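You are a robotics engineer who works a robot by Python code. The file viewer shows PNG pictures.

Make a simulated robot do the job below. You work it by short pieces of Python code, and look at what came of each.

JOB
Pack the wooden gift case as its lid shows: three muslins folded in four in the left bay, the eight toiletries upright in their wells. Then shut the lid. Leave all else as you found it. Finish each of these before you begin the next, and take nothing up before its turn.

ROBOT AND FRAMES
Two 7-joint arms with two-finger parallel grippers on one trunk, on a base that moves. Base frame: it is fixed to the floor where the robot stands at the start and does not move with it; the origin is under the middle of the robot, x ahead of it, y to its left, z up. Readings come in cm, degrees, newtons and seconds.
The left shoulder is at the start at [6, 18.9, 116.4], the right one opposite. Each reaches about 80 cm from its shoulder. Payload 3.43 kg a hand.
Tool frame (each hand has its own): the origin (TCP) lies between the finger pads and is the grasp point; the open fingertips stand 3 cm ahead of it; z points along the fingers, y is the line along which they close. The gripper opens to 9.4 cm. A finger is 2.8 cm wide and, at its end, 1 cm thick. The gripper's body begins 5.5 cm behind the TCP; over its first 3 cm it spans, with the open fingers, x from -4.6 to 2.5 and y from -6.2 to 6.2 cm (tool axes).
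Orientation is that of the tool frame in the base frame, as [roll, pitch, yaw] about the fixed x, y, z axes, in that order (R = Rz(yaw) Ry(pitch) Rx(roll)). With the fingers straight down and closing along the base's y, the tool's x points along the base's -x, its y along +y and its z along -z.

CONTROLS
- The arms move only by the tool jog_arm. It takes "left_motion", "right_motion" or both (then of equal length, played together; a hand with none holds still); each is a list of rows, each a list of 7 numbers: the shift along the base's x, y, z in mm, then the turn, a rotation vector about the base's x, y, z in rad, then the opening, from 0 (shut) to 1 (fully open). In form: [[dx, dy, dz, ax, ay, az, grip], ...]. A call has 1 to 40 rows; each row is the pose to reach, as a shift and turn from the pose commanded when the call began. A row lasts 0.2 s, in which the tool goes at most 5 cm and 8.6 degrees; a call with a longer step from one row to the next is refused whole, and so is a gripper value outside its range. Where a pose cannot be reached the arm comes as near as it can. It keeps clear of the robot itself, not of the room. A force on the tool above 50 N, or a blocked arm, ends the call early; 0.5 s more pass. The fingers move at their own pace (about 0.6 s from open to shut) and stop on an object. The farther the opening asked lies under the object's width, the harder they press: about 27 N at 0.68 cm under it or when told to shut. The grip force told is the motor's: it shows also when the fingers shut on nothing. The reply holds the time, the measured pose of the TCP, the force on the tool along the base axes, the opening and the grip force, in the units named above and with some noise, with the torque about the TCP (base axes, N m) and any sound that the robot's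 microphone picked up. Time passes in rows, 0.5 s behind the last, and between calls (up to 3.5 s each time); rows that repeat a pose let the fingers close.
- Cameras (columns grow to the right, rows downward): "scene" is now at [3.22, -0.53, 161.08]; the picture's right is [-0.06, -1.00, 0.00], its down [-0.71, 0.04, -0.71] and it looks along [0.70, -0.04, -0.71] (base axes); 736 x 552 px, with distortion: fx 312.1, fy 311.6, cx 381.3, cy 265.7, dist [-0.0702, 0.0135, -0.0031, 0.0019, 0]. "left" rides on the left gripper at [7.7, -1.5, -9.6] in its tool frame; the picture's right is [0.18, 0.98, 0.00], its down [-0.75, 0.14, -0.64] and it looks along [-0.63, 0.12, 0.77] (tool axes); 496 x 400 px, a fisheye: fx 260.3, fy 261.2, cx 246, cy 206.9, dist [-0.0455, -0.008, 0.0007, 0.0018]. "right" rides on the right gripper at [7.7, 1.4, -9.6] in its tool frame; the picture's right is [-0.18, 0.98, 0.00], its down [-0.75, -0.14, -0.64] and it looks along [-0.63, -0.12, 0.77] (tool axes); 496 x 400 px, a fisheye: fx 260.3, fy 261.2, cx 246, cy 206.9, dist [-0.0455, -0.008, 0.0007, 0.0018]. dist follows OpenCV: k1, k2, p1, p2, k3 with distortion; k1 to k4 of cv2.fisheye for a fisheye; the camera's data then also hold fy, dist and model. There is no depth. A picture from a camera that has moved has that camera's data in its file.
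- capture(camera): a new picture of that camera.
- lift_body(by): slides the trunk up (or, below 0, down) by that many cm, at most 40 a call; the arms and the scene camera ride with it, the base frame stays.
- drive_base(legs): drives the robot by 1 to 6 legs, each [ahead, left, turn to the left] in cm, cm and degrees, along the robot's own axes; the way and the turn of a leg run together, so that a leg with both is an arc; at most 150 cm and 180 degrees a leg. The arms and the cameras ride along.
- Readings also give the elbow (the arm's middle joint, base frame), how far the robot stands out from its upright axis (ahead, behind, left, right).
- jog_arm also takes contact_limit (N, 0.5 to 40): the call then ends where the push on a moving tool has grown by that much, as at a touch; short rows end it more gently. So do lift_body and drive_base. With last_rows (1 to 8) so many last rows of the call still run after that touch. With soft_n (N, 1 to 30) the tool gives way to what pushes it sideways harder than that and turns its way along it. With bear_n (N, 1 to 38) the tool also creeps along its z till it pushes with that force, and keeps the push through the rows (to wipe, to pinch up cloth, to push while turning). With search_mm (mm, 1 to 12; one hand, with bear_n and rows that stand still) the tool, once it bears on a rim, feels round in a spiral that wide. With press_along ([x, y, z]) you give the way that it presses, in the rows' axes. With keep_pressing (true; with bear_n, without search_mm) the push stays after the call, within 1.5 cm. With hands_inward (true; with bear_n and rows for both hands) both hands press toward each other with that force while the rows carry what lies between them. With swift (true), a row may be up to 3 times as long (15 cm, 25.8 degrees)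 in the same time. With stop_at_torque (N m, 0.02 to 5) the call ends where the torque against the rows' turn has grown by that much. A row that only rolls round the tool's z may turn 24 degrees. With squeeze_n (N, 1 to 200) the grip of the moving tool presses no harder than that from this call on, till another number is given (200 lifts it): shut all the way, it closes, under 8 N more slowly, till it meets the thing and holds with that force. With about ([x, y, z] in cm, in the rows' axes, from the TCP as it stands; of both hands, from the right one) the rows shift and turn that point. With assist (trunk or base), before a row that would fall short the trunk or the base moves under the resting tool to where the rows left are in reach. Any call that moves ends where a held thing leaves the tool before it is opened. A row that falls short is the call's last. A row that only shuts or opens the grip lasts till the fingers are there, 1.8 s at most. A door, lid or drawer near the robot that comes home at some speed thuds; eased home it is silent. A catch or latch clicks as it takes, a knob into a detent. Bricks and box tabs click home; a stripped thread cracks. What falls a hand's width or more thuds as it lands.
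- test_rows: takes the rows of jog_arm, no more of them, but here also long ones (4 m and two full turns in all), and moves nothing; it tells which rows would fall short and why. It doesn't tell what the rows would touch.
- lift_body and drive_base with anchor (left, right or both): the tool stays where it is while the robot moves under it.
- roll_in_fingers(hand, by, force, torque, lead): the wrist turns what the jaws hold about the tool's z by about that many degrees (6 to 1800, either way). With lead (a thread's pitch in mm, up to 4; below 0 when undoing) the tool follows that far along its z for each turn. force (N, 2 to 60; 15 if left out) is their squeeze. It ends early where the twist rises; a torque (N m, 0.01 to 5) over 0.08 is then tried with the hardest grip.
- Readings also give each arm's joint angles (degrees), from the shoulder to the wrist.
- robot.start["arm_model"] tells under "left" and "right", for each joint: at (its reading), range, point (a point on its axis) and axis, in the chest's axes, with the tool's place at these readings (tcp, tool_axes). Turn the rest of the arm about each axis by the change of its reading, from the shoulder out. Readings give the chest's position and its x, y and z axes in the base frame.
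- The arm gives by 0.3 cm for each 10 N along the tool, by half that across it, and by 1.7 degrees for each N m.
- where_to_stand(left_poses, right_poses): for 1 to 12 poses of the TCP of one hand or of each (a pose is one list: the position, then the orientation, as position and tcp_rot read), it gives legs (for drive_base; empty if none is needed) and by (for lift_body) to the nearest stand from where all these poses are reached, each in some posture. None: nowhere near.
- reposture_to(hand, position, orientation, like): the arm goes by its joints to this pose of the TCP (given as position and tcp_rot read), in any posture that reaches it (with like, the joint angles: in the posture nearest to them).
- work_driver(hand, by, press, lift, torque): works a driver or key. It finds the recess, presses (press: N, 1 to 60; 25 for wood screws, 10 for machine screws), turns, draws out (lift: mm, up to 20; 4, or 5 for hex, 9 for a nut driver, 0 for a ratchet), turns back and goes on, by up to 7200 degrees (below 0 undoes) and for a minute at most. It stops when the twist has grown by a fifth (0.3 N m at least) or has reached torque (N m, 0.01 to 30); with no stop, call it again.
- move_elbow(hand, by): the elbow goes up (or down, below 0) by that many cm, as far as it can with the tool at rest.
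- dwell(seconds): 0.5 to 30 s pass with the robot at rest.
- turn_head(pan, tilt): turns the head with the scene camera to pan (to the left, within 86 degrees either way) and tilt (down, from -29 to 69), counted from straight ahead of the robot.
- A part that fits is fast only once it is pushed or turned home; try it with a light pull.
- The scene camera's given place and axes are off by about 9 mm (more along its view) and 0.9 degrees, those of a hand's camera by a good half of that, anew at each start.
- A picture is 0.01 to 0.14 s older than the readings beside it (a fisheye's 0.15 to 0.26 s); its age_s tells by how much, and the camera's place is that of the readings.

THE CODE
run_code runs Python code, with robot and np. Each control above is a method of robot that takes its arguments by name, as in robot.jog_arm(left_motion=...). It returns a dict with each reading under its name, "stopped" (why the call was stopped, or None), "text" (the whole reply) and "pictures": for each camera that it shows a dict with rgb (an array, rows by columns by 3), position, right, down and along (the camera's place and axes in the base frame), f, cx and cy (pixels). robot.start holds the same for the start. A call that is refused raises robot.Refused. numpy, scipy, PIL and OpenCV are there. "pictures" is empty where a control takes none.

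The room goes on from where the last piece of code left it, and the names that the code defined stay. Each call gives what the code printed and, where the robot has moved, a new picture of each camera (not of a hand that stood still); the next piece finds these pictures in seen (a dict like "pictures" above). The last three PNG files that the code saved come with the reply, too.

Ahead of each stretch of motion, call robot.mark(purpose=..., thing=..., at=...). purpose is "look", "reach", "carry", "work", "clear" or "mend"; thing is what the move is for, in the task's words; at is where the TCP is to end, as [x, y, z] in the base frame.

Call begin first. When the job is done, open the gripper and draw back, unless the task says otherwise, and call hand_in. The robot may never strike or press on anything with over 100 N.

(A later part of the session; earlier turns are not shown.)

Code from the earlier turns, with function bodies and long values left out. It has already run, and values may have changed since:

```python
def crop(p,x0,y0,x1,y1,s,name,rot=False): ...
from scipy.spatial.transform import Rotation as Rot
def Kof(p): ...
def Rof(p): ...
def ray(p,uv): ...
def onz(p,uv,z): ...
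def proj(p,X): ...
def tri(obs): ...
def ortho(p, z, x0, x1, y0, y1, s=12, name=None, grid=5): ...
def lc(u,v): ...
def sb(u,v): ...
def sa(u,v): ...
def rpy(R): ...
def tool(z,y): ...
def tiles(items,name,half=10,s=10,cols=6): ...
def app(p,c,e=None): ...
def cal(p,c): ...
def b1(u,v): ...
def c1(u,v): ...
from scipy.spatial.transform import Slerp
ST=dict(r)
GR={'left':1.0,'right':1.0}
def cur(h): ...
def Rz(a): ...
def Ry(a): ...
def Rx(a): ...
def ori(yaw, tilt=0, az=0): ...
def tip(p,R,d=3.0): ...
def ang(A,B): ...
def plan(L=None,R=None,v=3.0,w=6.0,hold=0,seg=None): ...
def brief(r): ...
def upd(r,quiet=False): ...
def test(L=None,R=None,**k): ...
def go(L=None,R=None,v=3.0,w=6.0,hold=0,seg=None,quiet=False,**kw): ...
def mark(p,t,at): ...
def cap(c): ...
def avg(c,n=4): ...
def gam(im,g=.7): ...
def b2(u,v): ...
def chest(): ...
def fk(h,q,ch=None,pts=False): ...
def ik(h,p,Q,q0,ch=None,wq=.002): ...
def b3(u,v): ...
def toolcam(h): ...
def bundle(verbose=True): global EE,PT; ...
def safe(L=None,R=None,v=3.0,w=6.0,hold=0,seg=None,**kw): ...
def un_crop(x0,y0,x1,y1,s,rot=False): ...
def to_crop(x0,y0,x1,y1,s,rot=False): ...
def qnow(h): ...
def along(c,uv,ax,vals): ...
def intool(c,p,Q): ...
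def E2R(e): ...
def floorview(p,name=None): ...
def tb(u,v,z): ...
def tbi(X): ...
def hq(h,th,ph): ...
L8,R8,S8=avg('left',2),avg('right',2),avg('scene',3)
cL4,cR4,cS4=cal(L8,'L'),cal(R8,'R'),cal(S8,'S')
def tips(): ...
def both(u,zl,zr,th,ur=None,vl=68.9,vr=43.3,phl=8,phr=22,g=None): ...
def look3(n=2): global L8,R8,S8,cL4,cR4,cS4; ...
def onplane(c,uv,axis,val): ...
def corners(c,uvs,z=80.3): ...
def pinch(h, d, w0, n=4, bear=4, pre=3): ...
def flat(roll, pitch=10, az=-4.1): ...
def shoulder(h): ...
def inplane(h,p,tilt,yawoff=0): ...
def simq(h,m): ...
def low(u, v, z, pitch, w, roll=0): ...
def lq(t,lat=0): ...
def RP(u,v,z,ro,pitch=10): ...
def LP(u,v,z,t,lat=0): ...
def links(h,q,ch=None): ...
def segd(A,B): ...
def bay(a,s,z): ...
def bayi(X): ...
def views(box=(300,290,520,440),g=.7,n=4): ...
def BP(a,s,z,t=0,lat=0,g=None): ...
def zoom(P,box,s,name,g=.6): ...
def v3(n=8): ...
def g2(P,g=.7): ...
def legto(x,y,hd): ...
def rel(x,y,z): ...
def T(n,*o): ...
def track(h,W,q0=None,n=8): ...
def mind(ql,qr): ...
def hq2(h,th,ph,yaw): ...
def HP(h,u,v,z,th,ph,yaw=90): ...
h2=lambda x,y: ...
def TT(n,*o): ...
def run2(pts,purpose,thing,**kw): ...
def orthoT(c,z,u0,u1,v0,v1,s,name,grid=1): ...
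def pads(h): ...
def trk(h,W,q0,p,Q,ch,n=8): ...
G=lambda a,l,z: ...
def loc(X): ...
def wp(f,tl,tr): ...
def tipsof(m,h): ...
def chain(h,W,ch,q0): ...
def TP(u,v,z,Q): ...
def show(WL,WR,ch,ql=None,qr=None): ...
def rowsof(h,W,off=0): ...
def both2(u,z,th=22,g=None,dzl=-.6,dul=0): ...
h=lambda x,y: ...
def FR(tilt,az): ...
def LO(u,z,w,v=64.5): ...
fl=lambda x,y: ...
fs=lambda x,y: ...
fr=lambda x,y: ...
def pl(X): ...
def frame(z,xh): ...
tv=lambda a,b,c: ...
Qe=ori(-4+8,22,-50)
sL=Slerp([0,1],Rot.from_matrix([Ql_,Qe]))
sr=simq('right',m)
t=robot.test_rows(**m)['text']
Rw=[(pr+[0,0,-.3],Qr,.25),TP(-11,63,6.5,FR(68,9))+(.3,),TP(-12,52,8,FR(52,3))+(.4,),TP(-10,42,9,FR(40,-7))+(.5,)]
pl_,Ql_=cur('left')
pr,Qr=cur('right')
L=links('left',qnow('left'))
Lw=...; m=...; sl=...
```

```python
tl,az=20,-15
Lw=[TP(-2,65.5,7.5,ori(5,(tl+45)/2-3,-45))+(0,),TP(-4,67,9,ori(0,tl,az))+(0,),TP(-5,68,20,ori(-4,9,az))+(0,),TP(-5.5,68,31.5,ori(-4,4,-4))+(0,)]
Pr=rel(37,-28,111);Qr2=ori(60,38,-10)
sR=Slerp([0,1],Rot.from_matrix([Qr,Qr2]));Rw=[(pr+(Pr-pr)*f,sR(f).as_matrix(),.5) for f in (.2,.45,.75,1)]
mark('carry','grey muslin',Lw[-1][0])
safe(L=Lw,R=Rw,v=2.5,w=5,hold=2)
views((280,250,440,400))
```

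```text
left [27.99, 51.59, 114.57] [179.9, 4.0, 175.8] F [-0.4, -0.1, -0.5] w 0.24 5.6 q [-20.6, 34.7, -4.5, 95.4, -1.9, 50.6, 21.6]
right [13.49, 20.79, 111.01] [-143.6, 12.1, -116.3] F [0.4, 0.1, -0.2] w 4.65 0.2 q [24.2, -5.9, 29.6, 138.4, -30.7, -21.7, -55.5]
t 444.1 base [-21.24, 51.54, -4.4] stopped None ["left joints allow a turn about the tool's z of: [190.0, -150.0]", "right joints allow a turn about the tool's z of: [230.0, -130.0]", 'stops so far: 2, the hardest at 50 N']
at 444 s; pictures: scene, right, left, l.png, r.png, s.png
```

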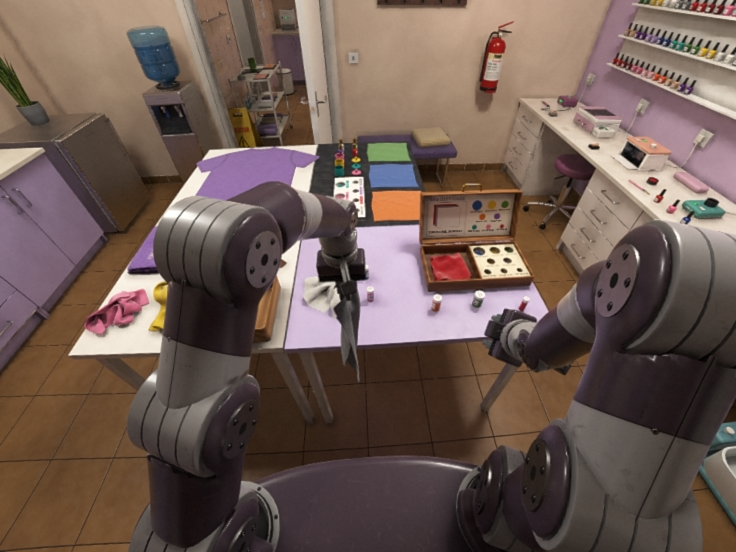

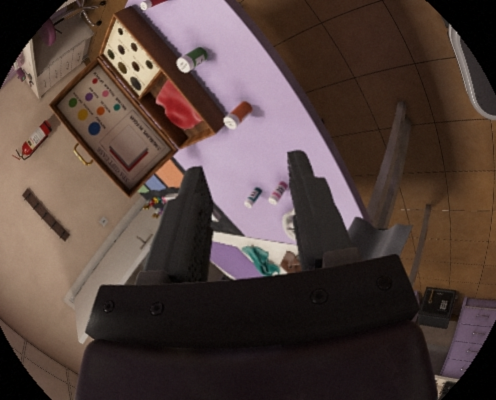

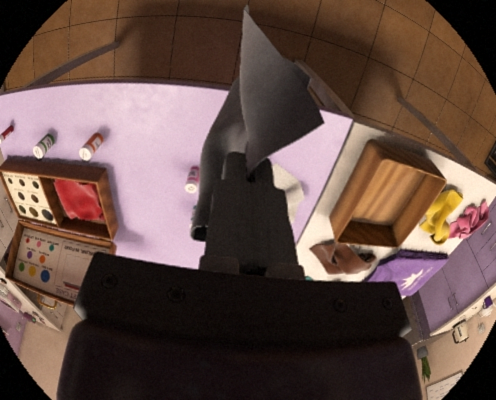

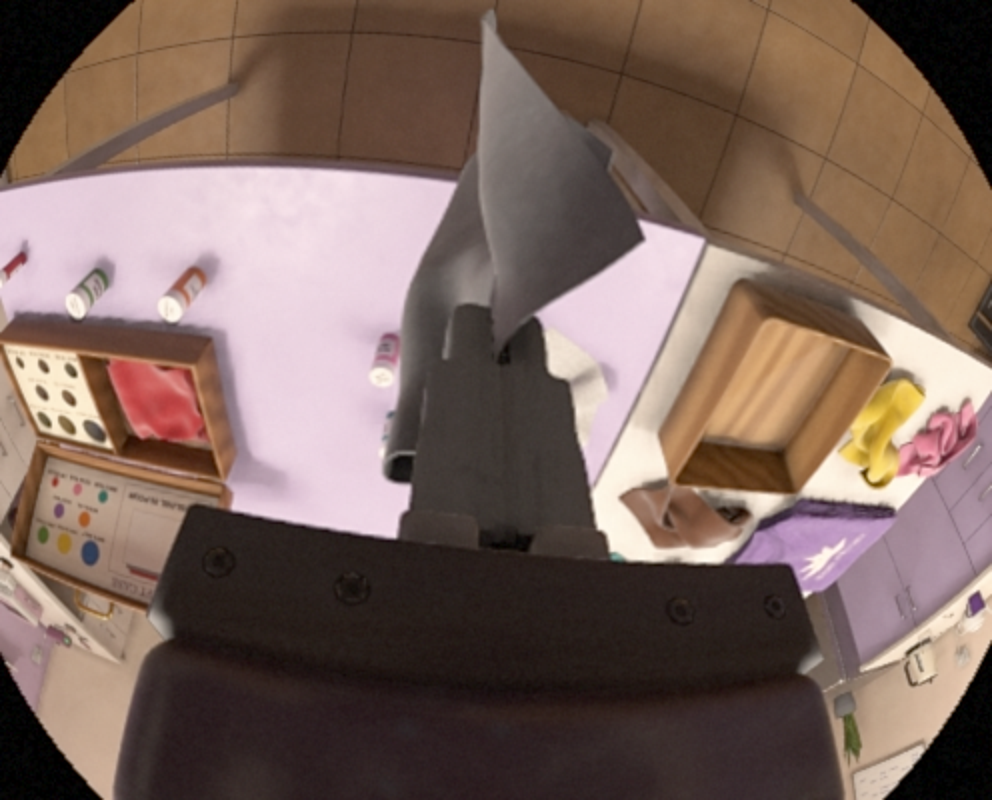

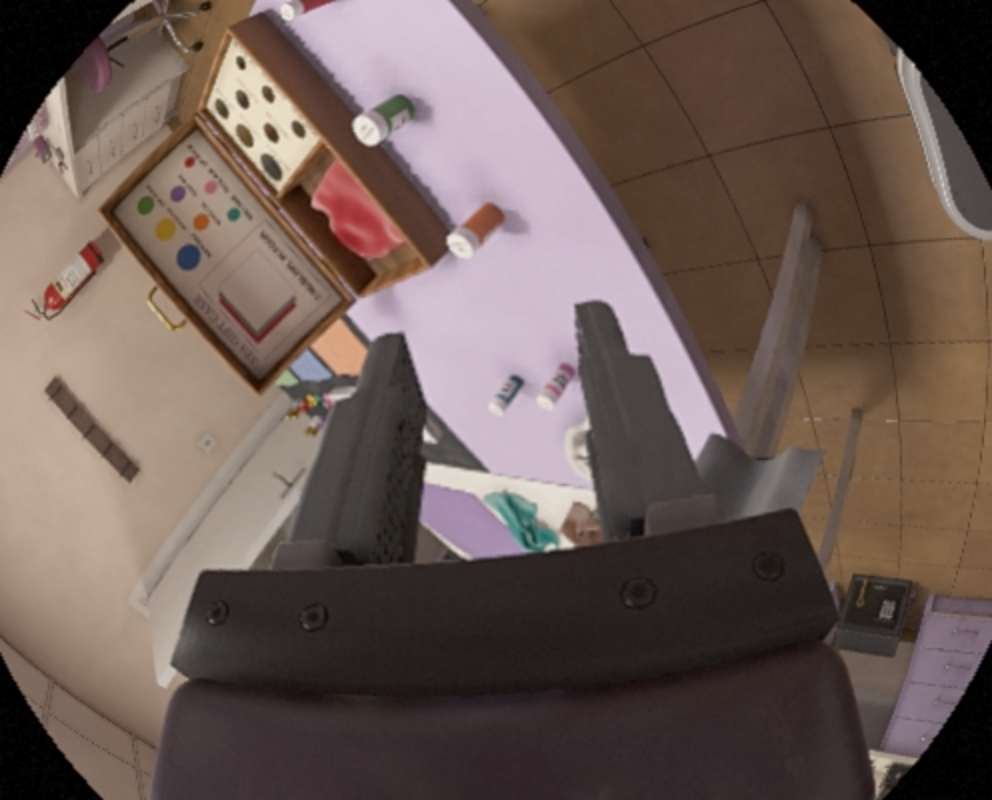

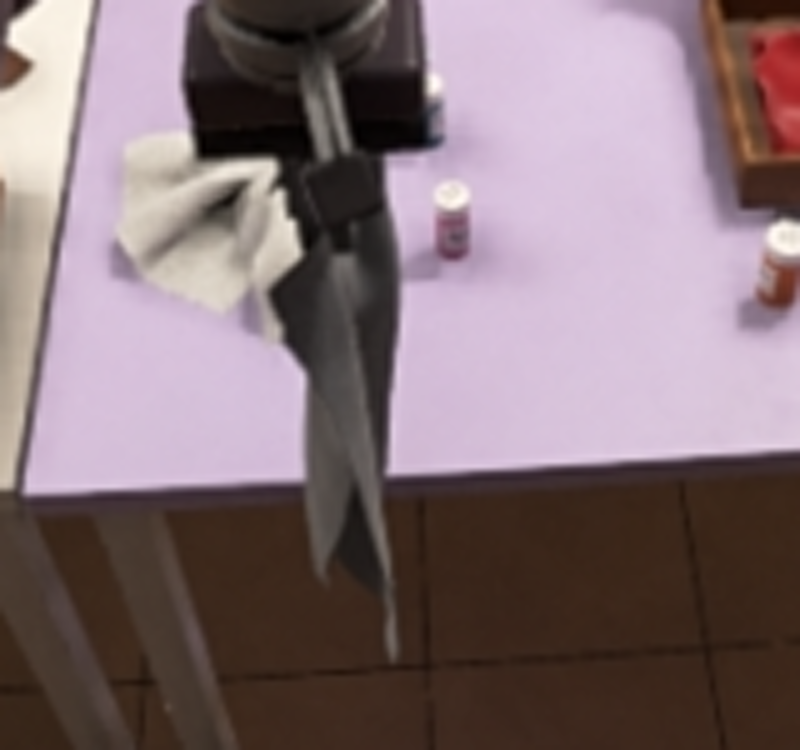

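```python
look3(12);zoom(L8,(180,0,340,250),5,'l.png',.45);zoom(S8,(325,270,375,390),10,'s.png',.45);zoom(R8,(335,200,425,270),12,'r.png',.55)
tips();print(tbi(cL4['position']),tbi(cR4['position']),tbi(cS4['position']))
```

```text
left tip [-5.5 68.  31.6]
right tip [-16.1  36.   28.6]
[-14.2  66.5  43.5] [-27.8  30.2  35.9] [-51.4  63.2  87.3]
at 445 s; pictures: l.png, s.png, r.png
```

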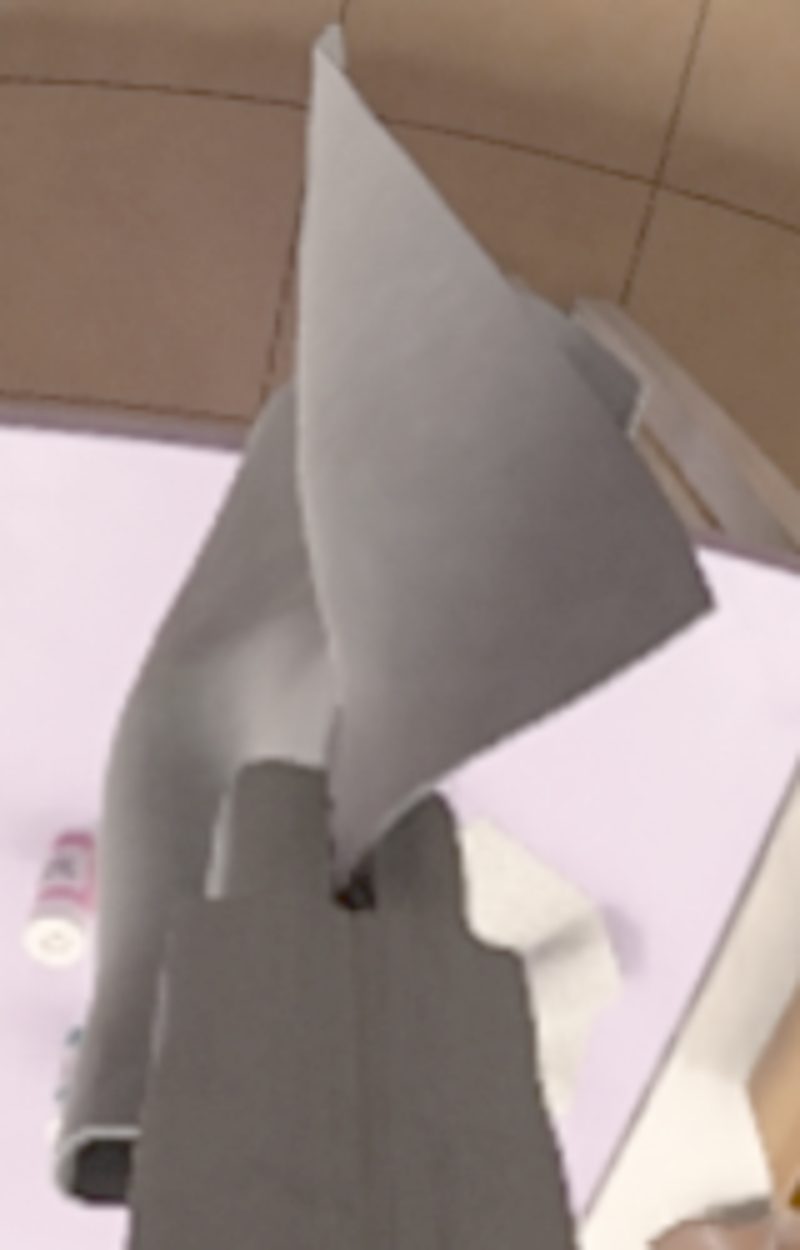

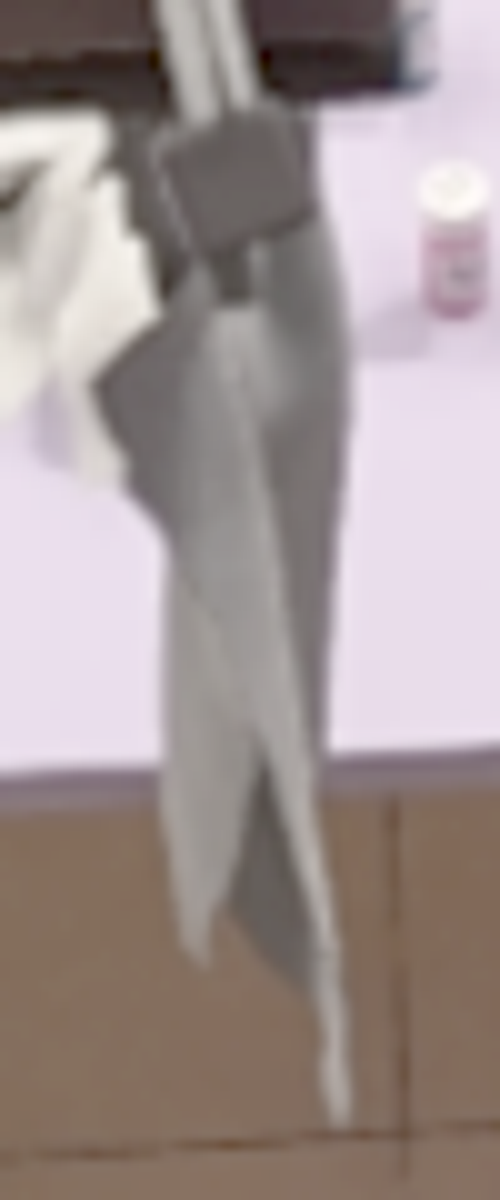

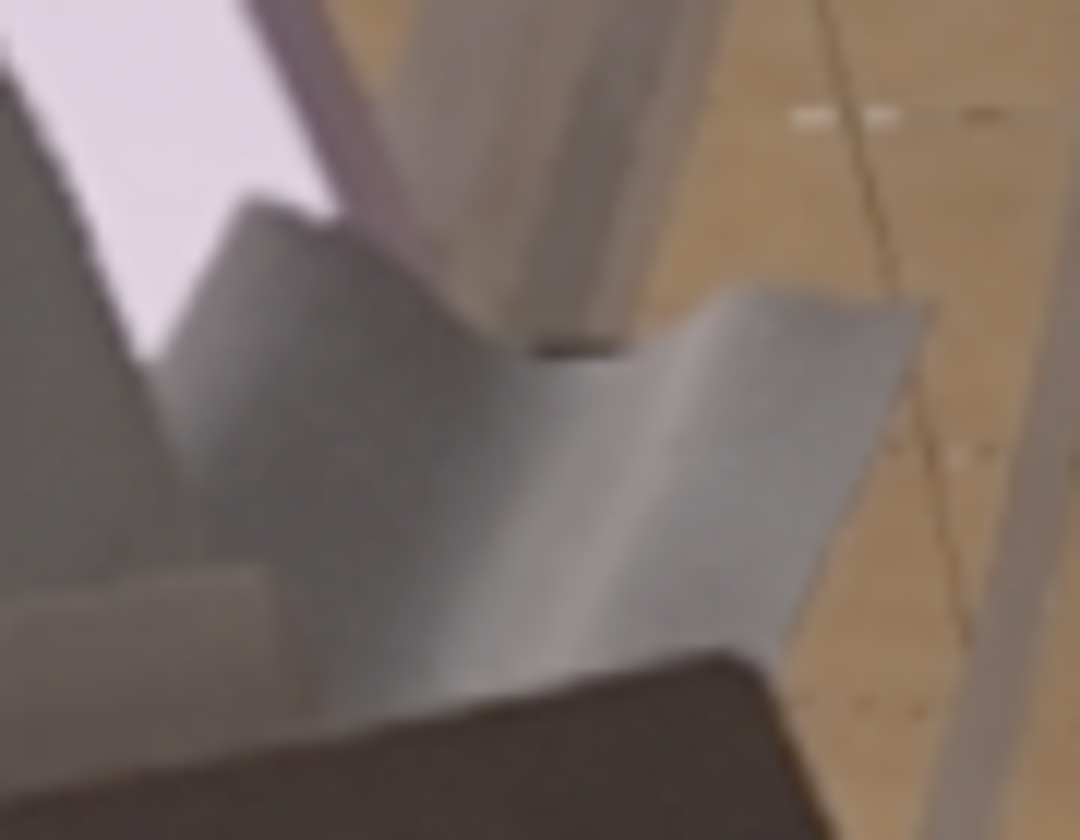

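```python
fl=lambda x,y:(180+(x+.5)/5-.5,(y+.5)/5-.5);fs=lambda x,y:(325+(x+.5)/10-.5,270+(y+.5)/10-.5);fr=lambda x,y:(335+(x+.5)/12-.5,200+(y+.5)/12-.5)
def pl(X):
    a=proj(cL4,X);b=proj(cS4,X);c=proj(cR4,X);pp,QQ=cur('left')
    print('   L',((a-[180,0]+.5)*5).round(),'S',((b-[325,270]+.5)*10).round(),'R',((c-[335,200]+.5)*12).round(),'Ltool',(QQ.T@(X-pp)).round(1))
for nm,o in [('Rlayer c',[(cL4,fl(335,25)),(cS4,fs(340,1130)),(cR4,fr(935,300))]),('Llayer c',[(cL4,fl(515,275)),(cS4,fs(200,965))]),('Llayer c2',[(cL4,fl(642,385)),(cS4,fs(200,965))]),('Llayer c3',[(cR4,fr(600,345)),(cS4,fs(200,965))]),('top c',[(cL4,fl(717,605)),(cS4,fs(92,388))]),('spine hem',[(cR4,fr(245,195)),(cS4,fs(325,750))])]:
    X=TT(nm,*o);pl(X)
print(onplane(cR4,fr(245,195),'v',66),onplane(cR4,fr(245,195),'v',68))
```

```text
Rlayer c [-15.8  66.3   7.5] 2.5
   L [348.  15.] S [ 345. 1126.] R [918. 292.] Ltool [12.  -1.7 26.3]
Llayer c [-8.9 71.6  4. ] 7.1
   L [480. 260.] S [161. 958.] R [642. 310.] Ltool [ 5.3  3.6 30.2]
Llayer c2 [-9.  73.   8.4] 18.8
   L [549. 292.] S [ 94. 893.] R [600. 567.] Ltool [ 5.2  5.  25.9]
Llayer c3 [-9.4 70.3  5.6] 2.4
   L [444. 242.] S [202. 946.] R [630. 337.] Ltool [ 5.7  2.3 28.6]
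top c [-10.4  70.4  33.4] 2.6
   L [707. 593.] S [ 88. 384.] R [ -16. 1971.] Ltool [4.8 2.4 0.8]
spine hem [-3.3 66.6  5.9] 0.6
   L [279. 409.] S [326. 746.] R [253. 193.] Ltool [-0.3 -1.4 28.8]
[-3.6 66.   6.4] [-2.2 68.   4.8]
at 445 s; pictures: none, as the robot has not moved
```

```python
Qh=lq(12,0);t0=rel(50.8,10.5,114.5)
mark('carry','grey muslin',tip(bay(1,-3.5,34.5),Qh))
safe(L=[(tip(t0,Qh),Qh,0)],v=2,w=4,quiet=True)
upd(robot.drive_base(legs=[legto(11.2,17.7,-4.1)]))
p,Q=cur('left');print(bayi(p+3*Q[:,2]))
views((250,250,480,400))
```

```text
left [62.43, 23.95, 117.39] [-180.0, 12.1, 176.1] F [0.0, -0.4, -0.6] w 0.24 5.8 q [-12.5, 26.0, -3.4, 103.2, -3.8, 42.3, 15.2]
right [46.35, -13.41, 110.96] [-143.7, 12.2, -116.3] F [0.2, -0.5, -0.7] w 4.65 0.1 q [24.2, -6.2, 29.6, 138.7, -30.7, -21.8, -55.5]
t 448.9 base [11.55, 17.92, -4.0] stopped None ['stops so far: 2, the hardest at 50 N']
[ 1.  -2.8 34.5]
at 449 s; pictures: scene, right, left, l.png, r.png, s.png
```

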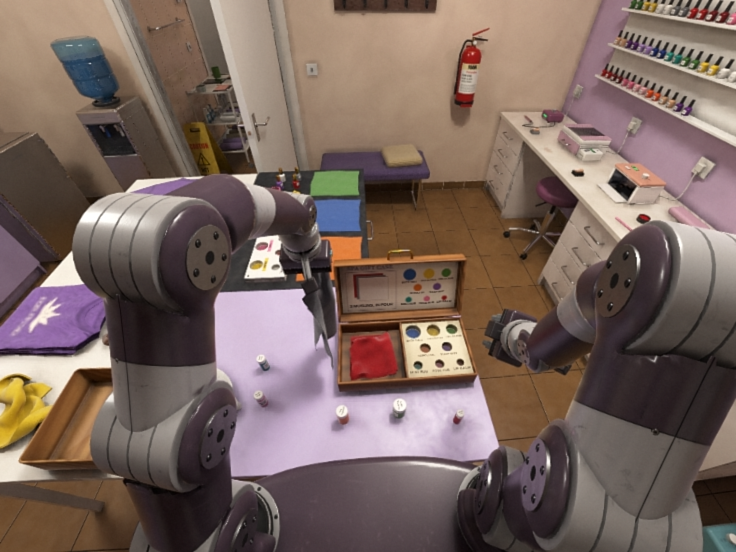

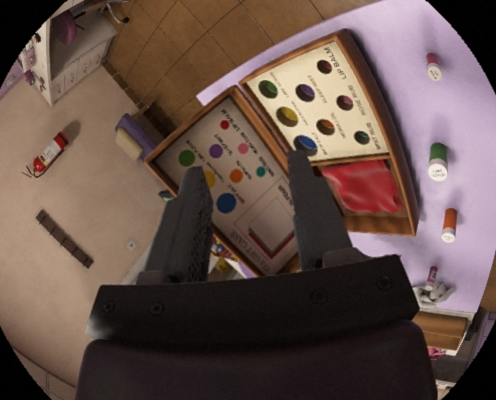

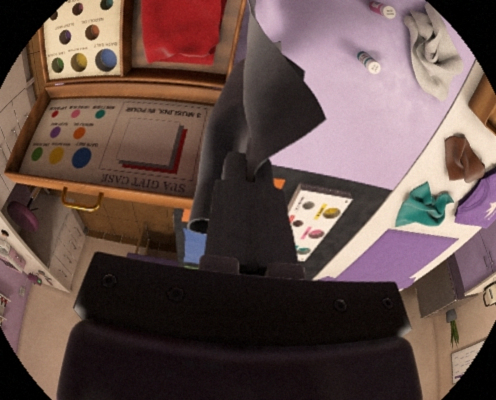

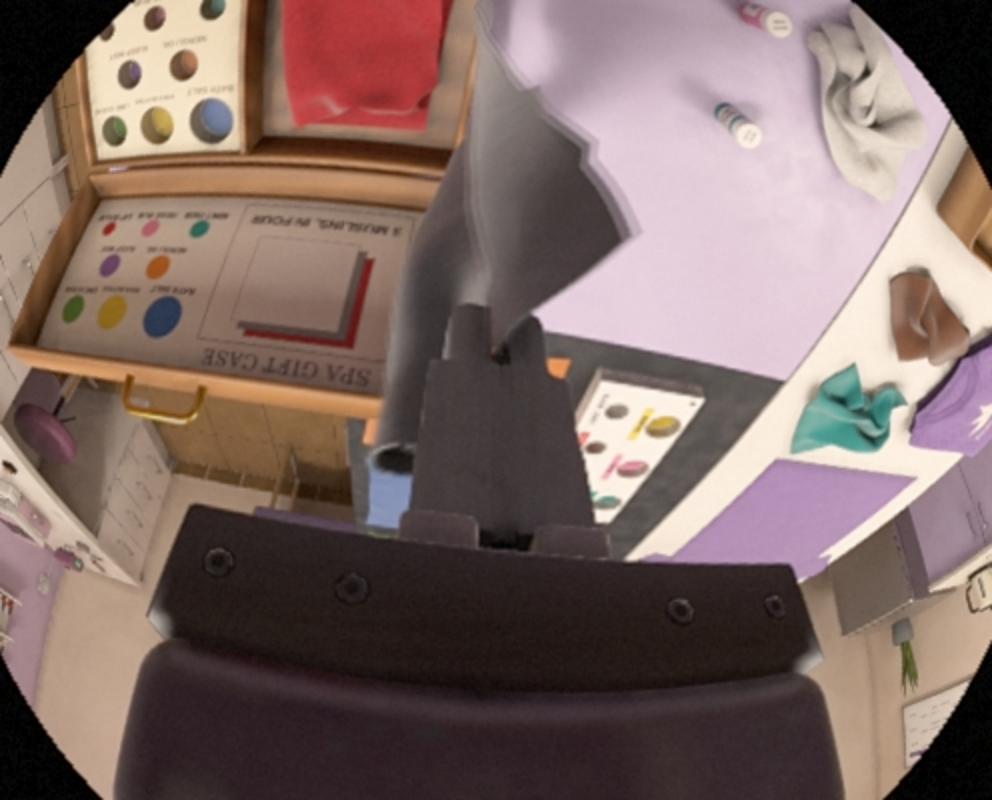

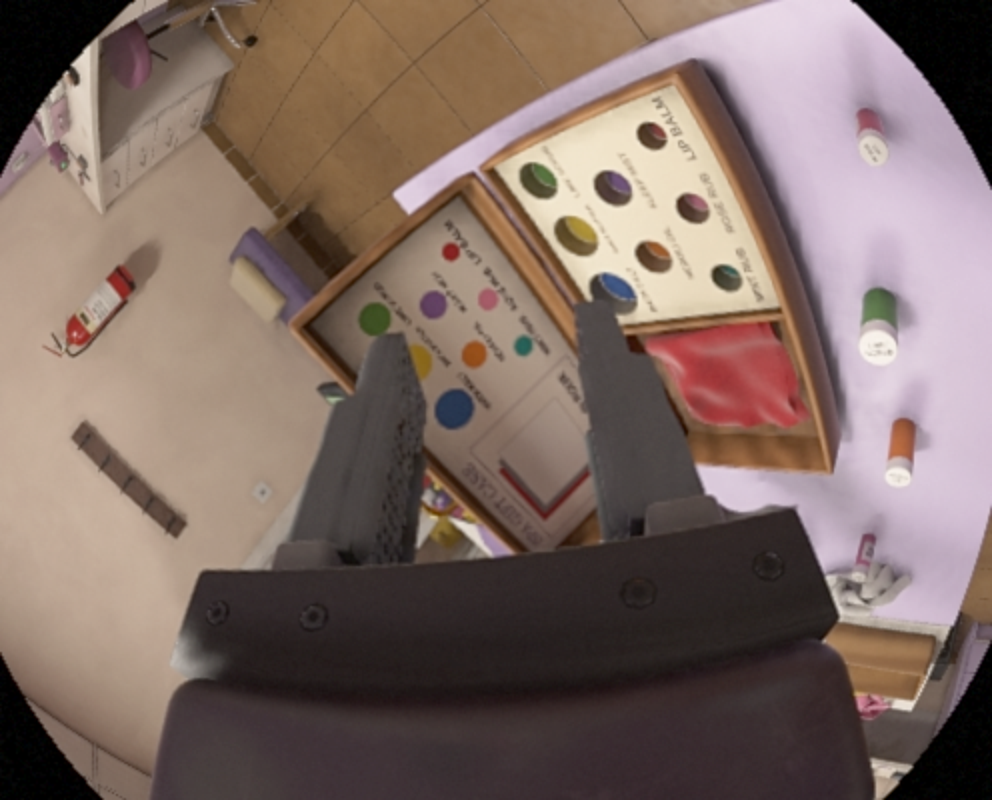

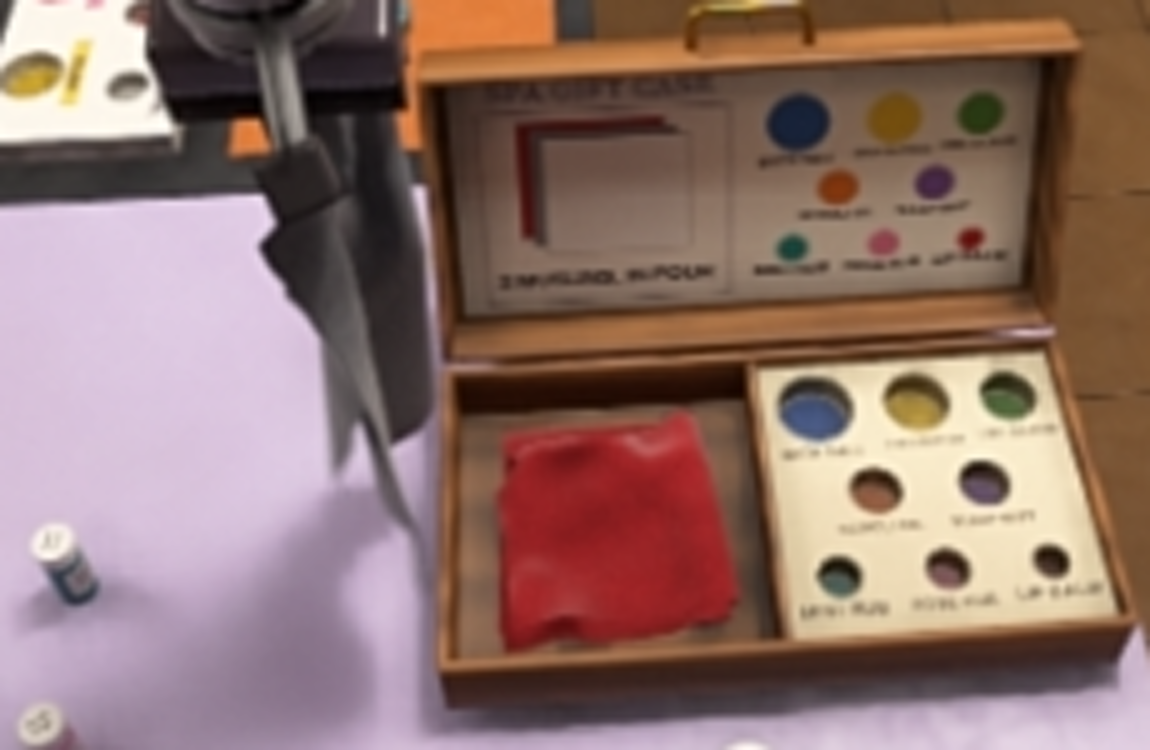

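```python
W=[BP(1.8,-3.3,27,12,0,0),BP(1.8,1,25.3,12,0,0),BP(1.8,7,23.5,11,0,0),BP(1.6,12,20.3,10,0,0),BP(1.5,14.5,17,9,0,0)]
mark('carry','grey muslin',W[-1][0])
safe(L=W,v=[2.5,1.8,1.8,1.6,1.4],w=4)
views((290,250,470,400))
```

```text
left [61.67, 6.8, 99.91] [-180.0, 9.1, 176.0] F [-0.2, 0.1, -0.8] w 0.24 6.4 q [-32.4, 54.4, 2.3, 81.4, -8.7, 34.4, 39.3]
right [46.21, -13.23, 111.02] [-143.6, 12.1, -116.3] F [-0.2, 0.2, -0.5] w 4.65 0.0 q [24.2, -5.9, 29.6, 138.4, -30.7, -21.7, -55.5]
t 453.1 base [11.66, 17.92, -4.2] stopped None ["left joints allow a turn about the tool's z of: [210.0, -130.0]", 'stops so far: 2, the hardest at 50 N']
at 453 s; pictures: scene, left, l.png, r.png, s.png
```

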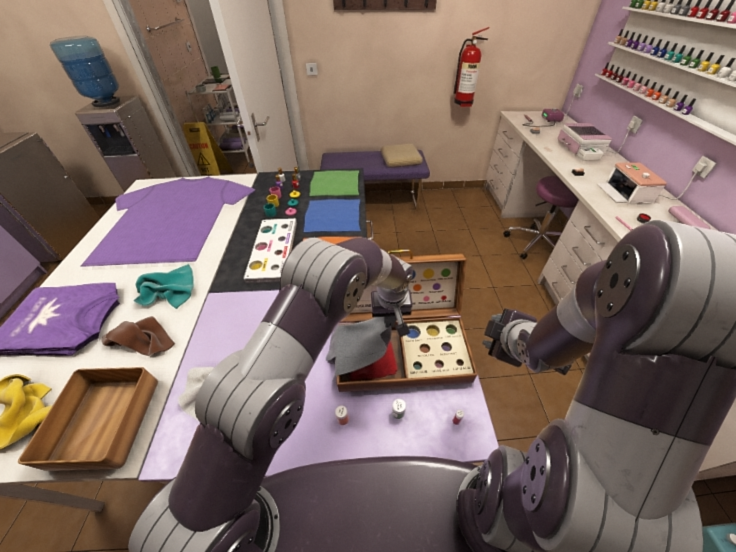

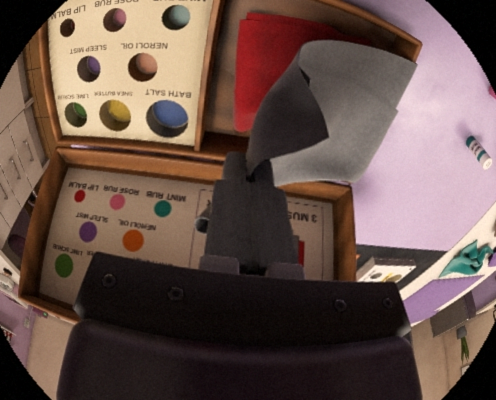

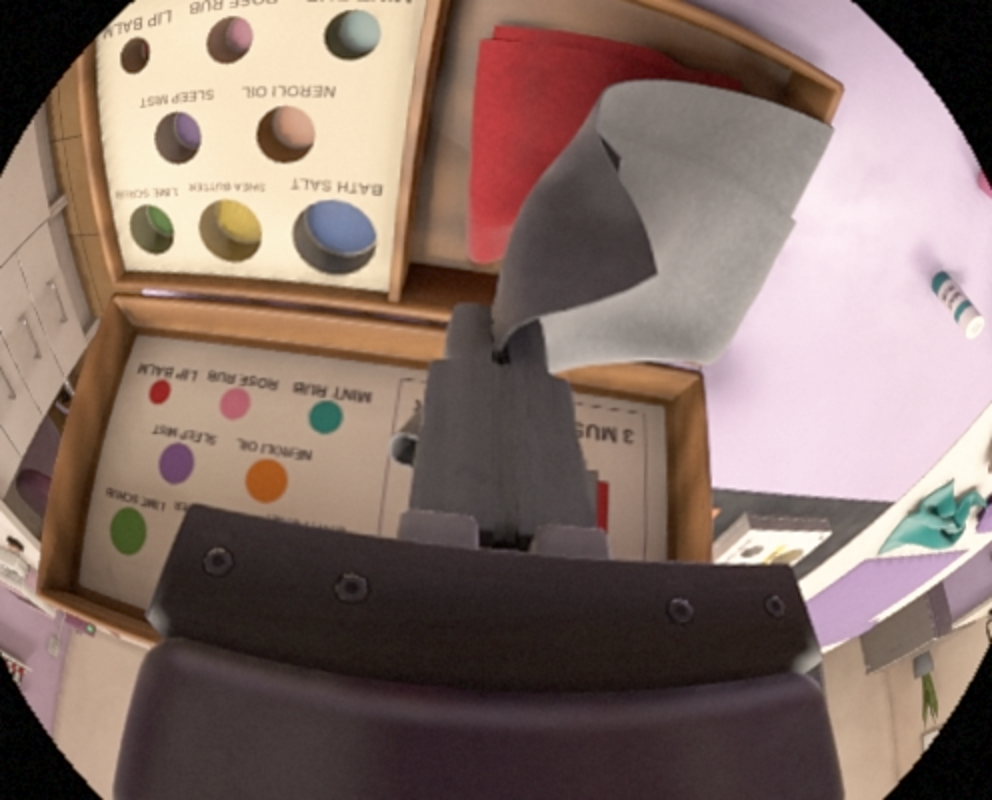

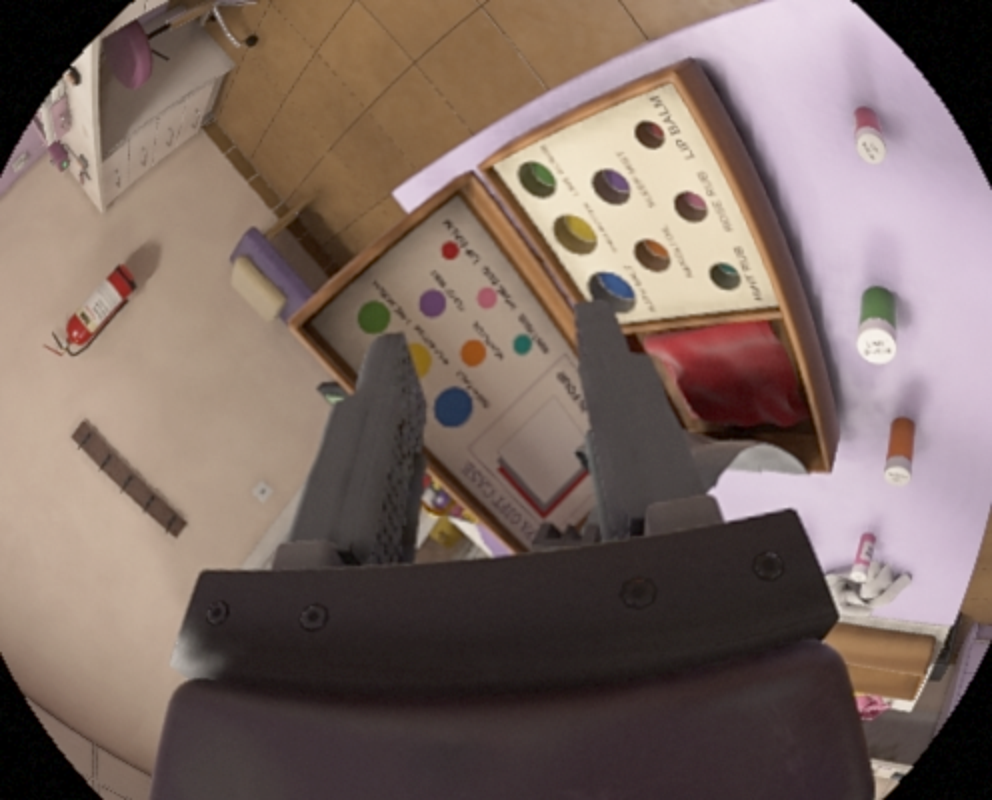

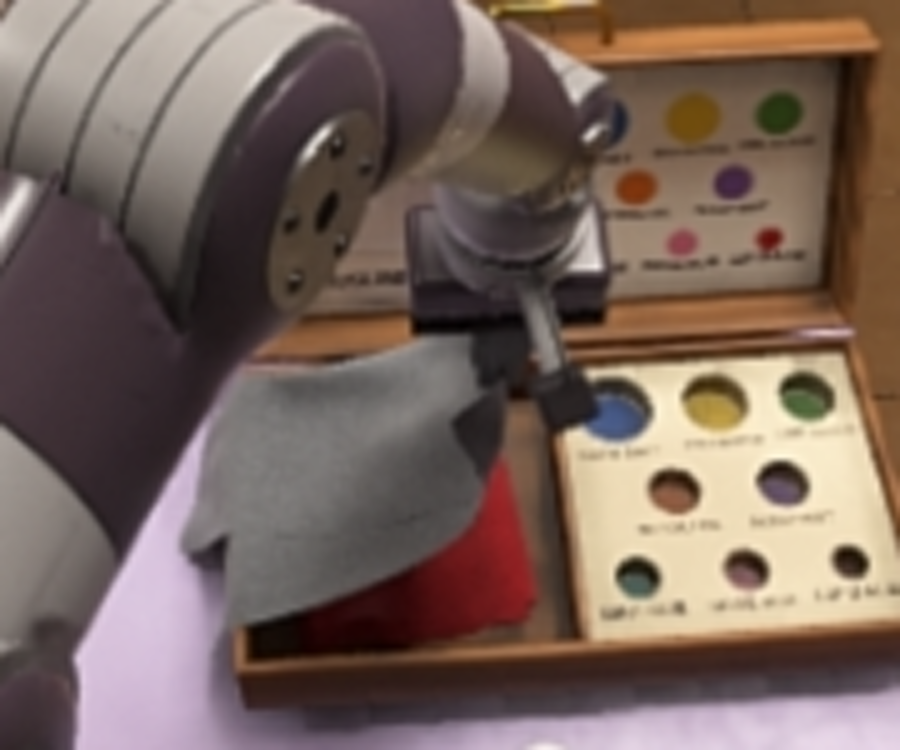

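```python
look3(12);zoom(L8,(220,20,440,210),6,'l.png',.7);zoom(S8,(320,305,410,390),12,'s.png',.6)
fl=lambda x,y:((x+.5)/2-.5,(y+.5)/2-.5);fs=lambda x,y:(290+(x+.5)/5-.5,250+(y+.5)/5-.5)
def TB(n,*o):
    X,e=tri(list(o));print(n,bayi(X),np.abs(e).max());return X
TB('lower corner',(cL4,fl(832,127)),(cS4,fs(213,657)))
TB('upper corner',(cL4,fl(796,220)),(cS4,fs(182,548)))
for a in ((832,127),(796,220),(712,365),(640,112),(650,80)): print(a,bayi(onz(cL4,fl(*a),85.6)))
```

```text
lower corner [-7.6 -2.6  2.3] 3.2
upper corner [-0.1 -4.7  0.6] 0.1
(832, 127) [-7.4 -0.6  5.6]
(796, 220) [-1.6 -1.   5.6]
(712, 365) [ 9.4 -0.8  5.6]
(640, 112) [-4.   9.1  5.6]
(650, 80) [-5.7  9.1  5.6]
at 453 s; pictures: l.png, s.png
```

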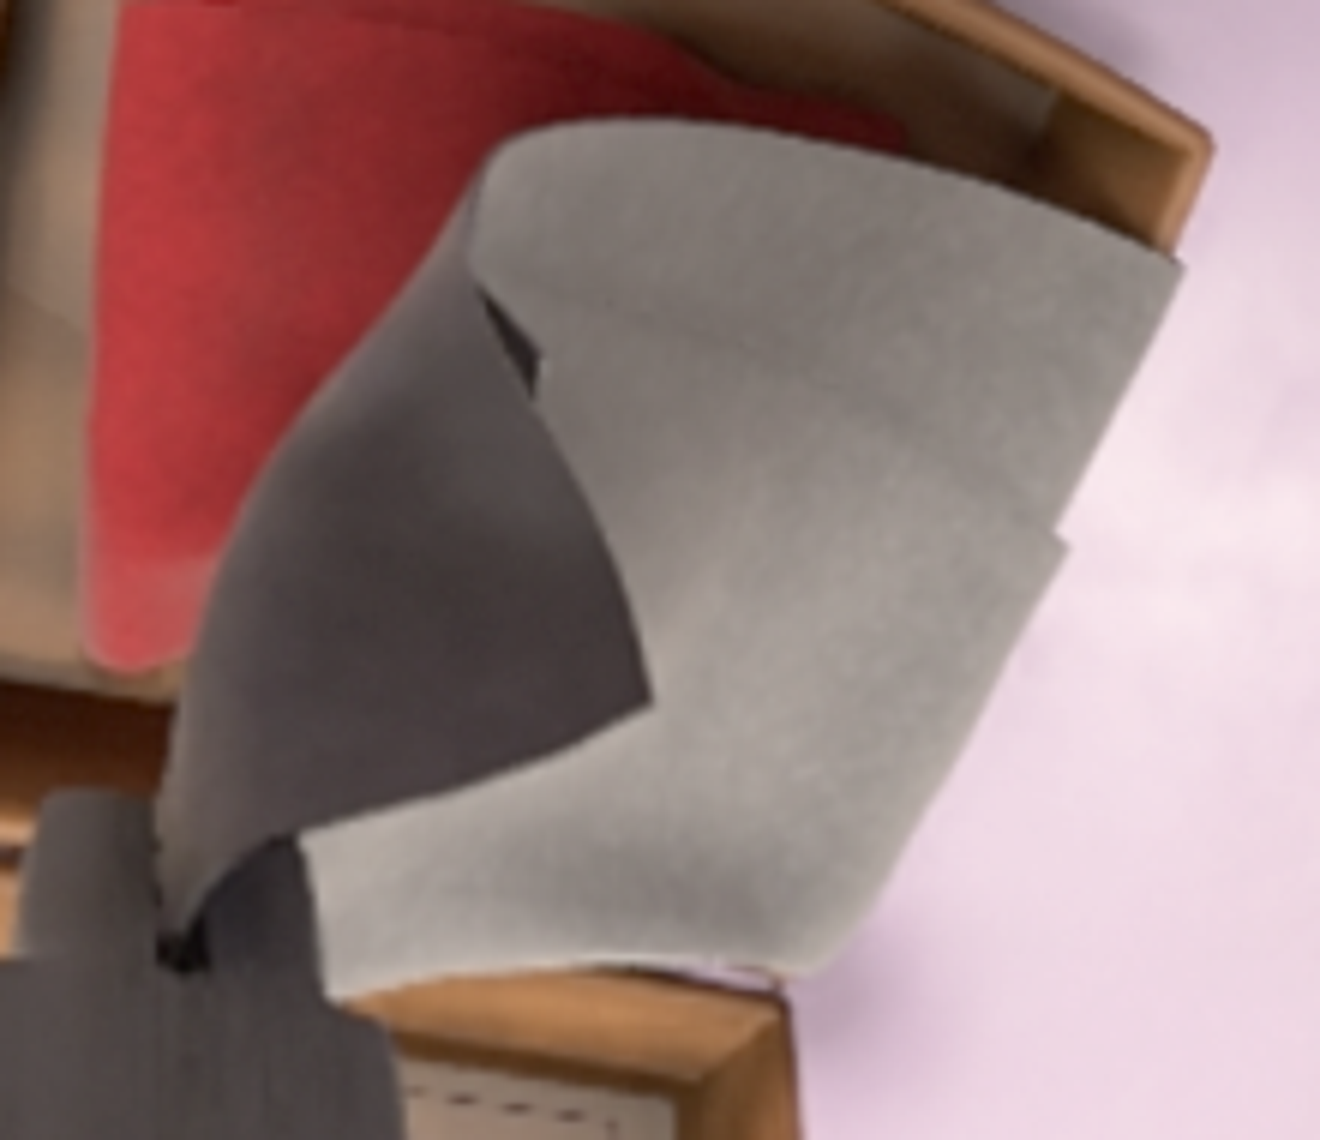

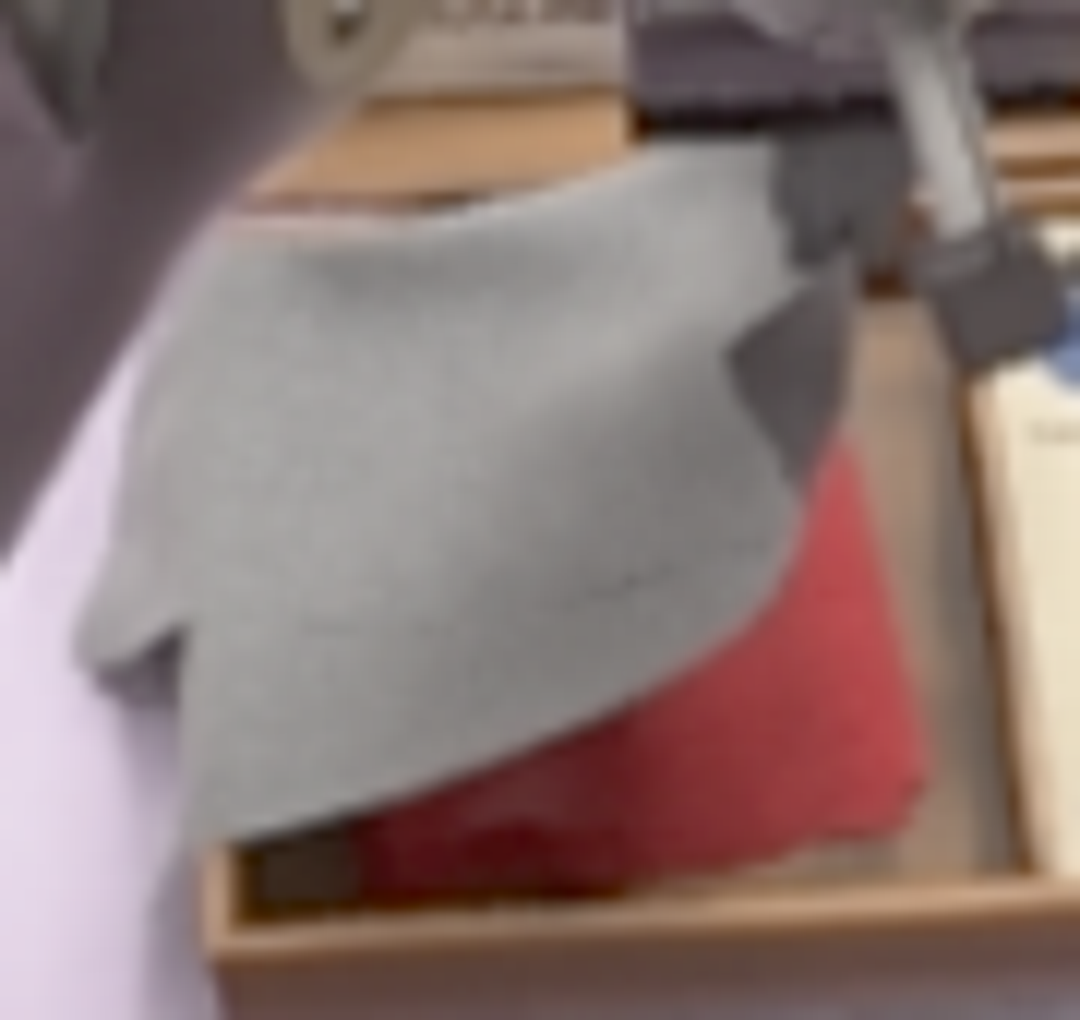

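```python
mark('mend','grey muslin',rel(50,3,140))
safe(L=[BP(1.5,11,24,9,0,0),BP(0,5,33,9,0,0)],v=2.5,quiet=True)
upd(robot.lift_body(by=140-ST['chest position'][2]),True)
Qh=ori(40,14,15);tL=rel(51,4,136)
az=42;Qx=ori(az,62,az);Cn=tL+Qh@np.array([12,-1.7,23.3]);Cn[2]=tL[2]-24;print(Cn)
pre=tip(Cn-7*Qx[:,2],Qx)
m=plan(L=[(tip(tL,Qh),Qh,0)],R=[(pre,Qx,.45)],v=2.5,w=6,hold=2)
sl=simq('left',m);sr=simq('right',m)
for a,b in list(zip(sl,sr))[::3]: print(a,b,mind(a[0],b[0])[0])
t=robot.test_rows(**m)['text'];print(t)
if 'every row' in t:
    upd(robot.jog_arm(**m));GR['right']=.45;views((300,240,480,400))
```

```text
[ 60.45234116  10.69537825 112.        ]
([-22.0, 32.0, -2.0, 95.0, -5.0, 48.0, 27.0], 0.0) ([24.0, -4.0, 30.0, 138.0, -32.0, -23.0, -53.0], 0.0) 34.6
([-22.0, 30.0, -3.0, 95.0, -7.0, 49.0, 42.0], 0.0) ([20.0, 9.0, 29.0, 136.0, -43.0, -36.0, -33.0], 0.0) 31.9
([-23.0, 29.0, -4.0, 94.0, -9.0, 51.0, 56.0], 0.0) ([16.0, 22.0, 32.0, 129.0, -49.0, -51.0, -21.0], 0.0) 30.1
([-23.0, 28.0, -5.0, 93.0, -11.0, 54.0, 71.0], 0.0) ([10.0, 37.0, 35.0, 118.0, -51.0, -66.0, -11.0], 0.0) 29.4
([-23.0, 28.0, -5.0, 93.0, -11.0, 54.0, 73.0], 0.0) ([9.0, 39.0, 35.0, 117.0, -51.0, -68.0, -9.0], 0.0) 29.0
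every row is in reach
left [62.02, 17.94, 139.03] [-174.1, 12.9, -139.3] F [-0.2, -0.1, -0.8] w 0.24 5.8 q [-23.1, 27.1, -4.1, 92.3, -11.8, 54.6, 73.2]
right [53.86, 4.87, 116.83] [-179.8, 61.8, -138.0] F [0.0, 0.1, -0.5] w 4.35 0.2 q [9.1, 37.6, 36.0, 116.8, -51.0, -68.1, -9.3]
t 461.1 base [11.66, 17.92, -4.2] stopped None ["left joints allow a turn about the tool's z of: [240.0, -100.0]", "right joints allow a turn about the tool's z of: [180.0, -170.0]", 'stops so far: 2, the hardest at 50 N']
at 461 s; pictures: scene, right, left, l.png, r.png, s.png
```

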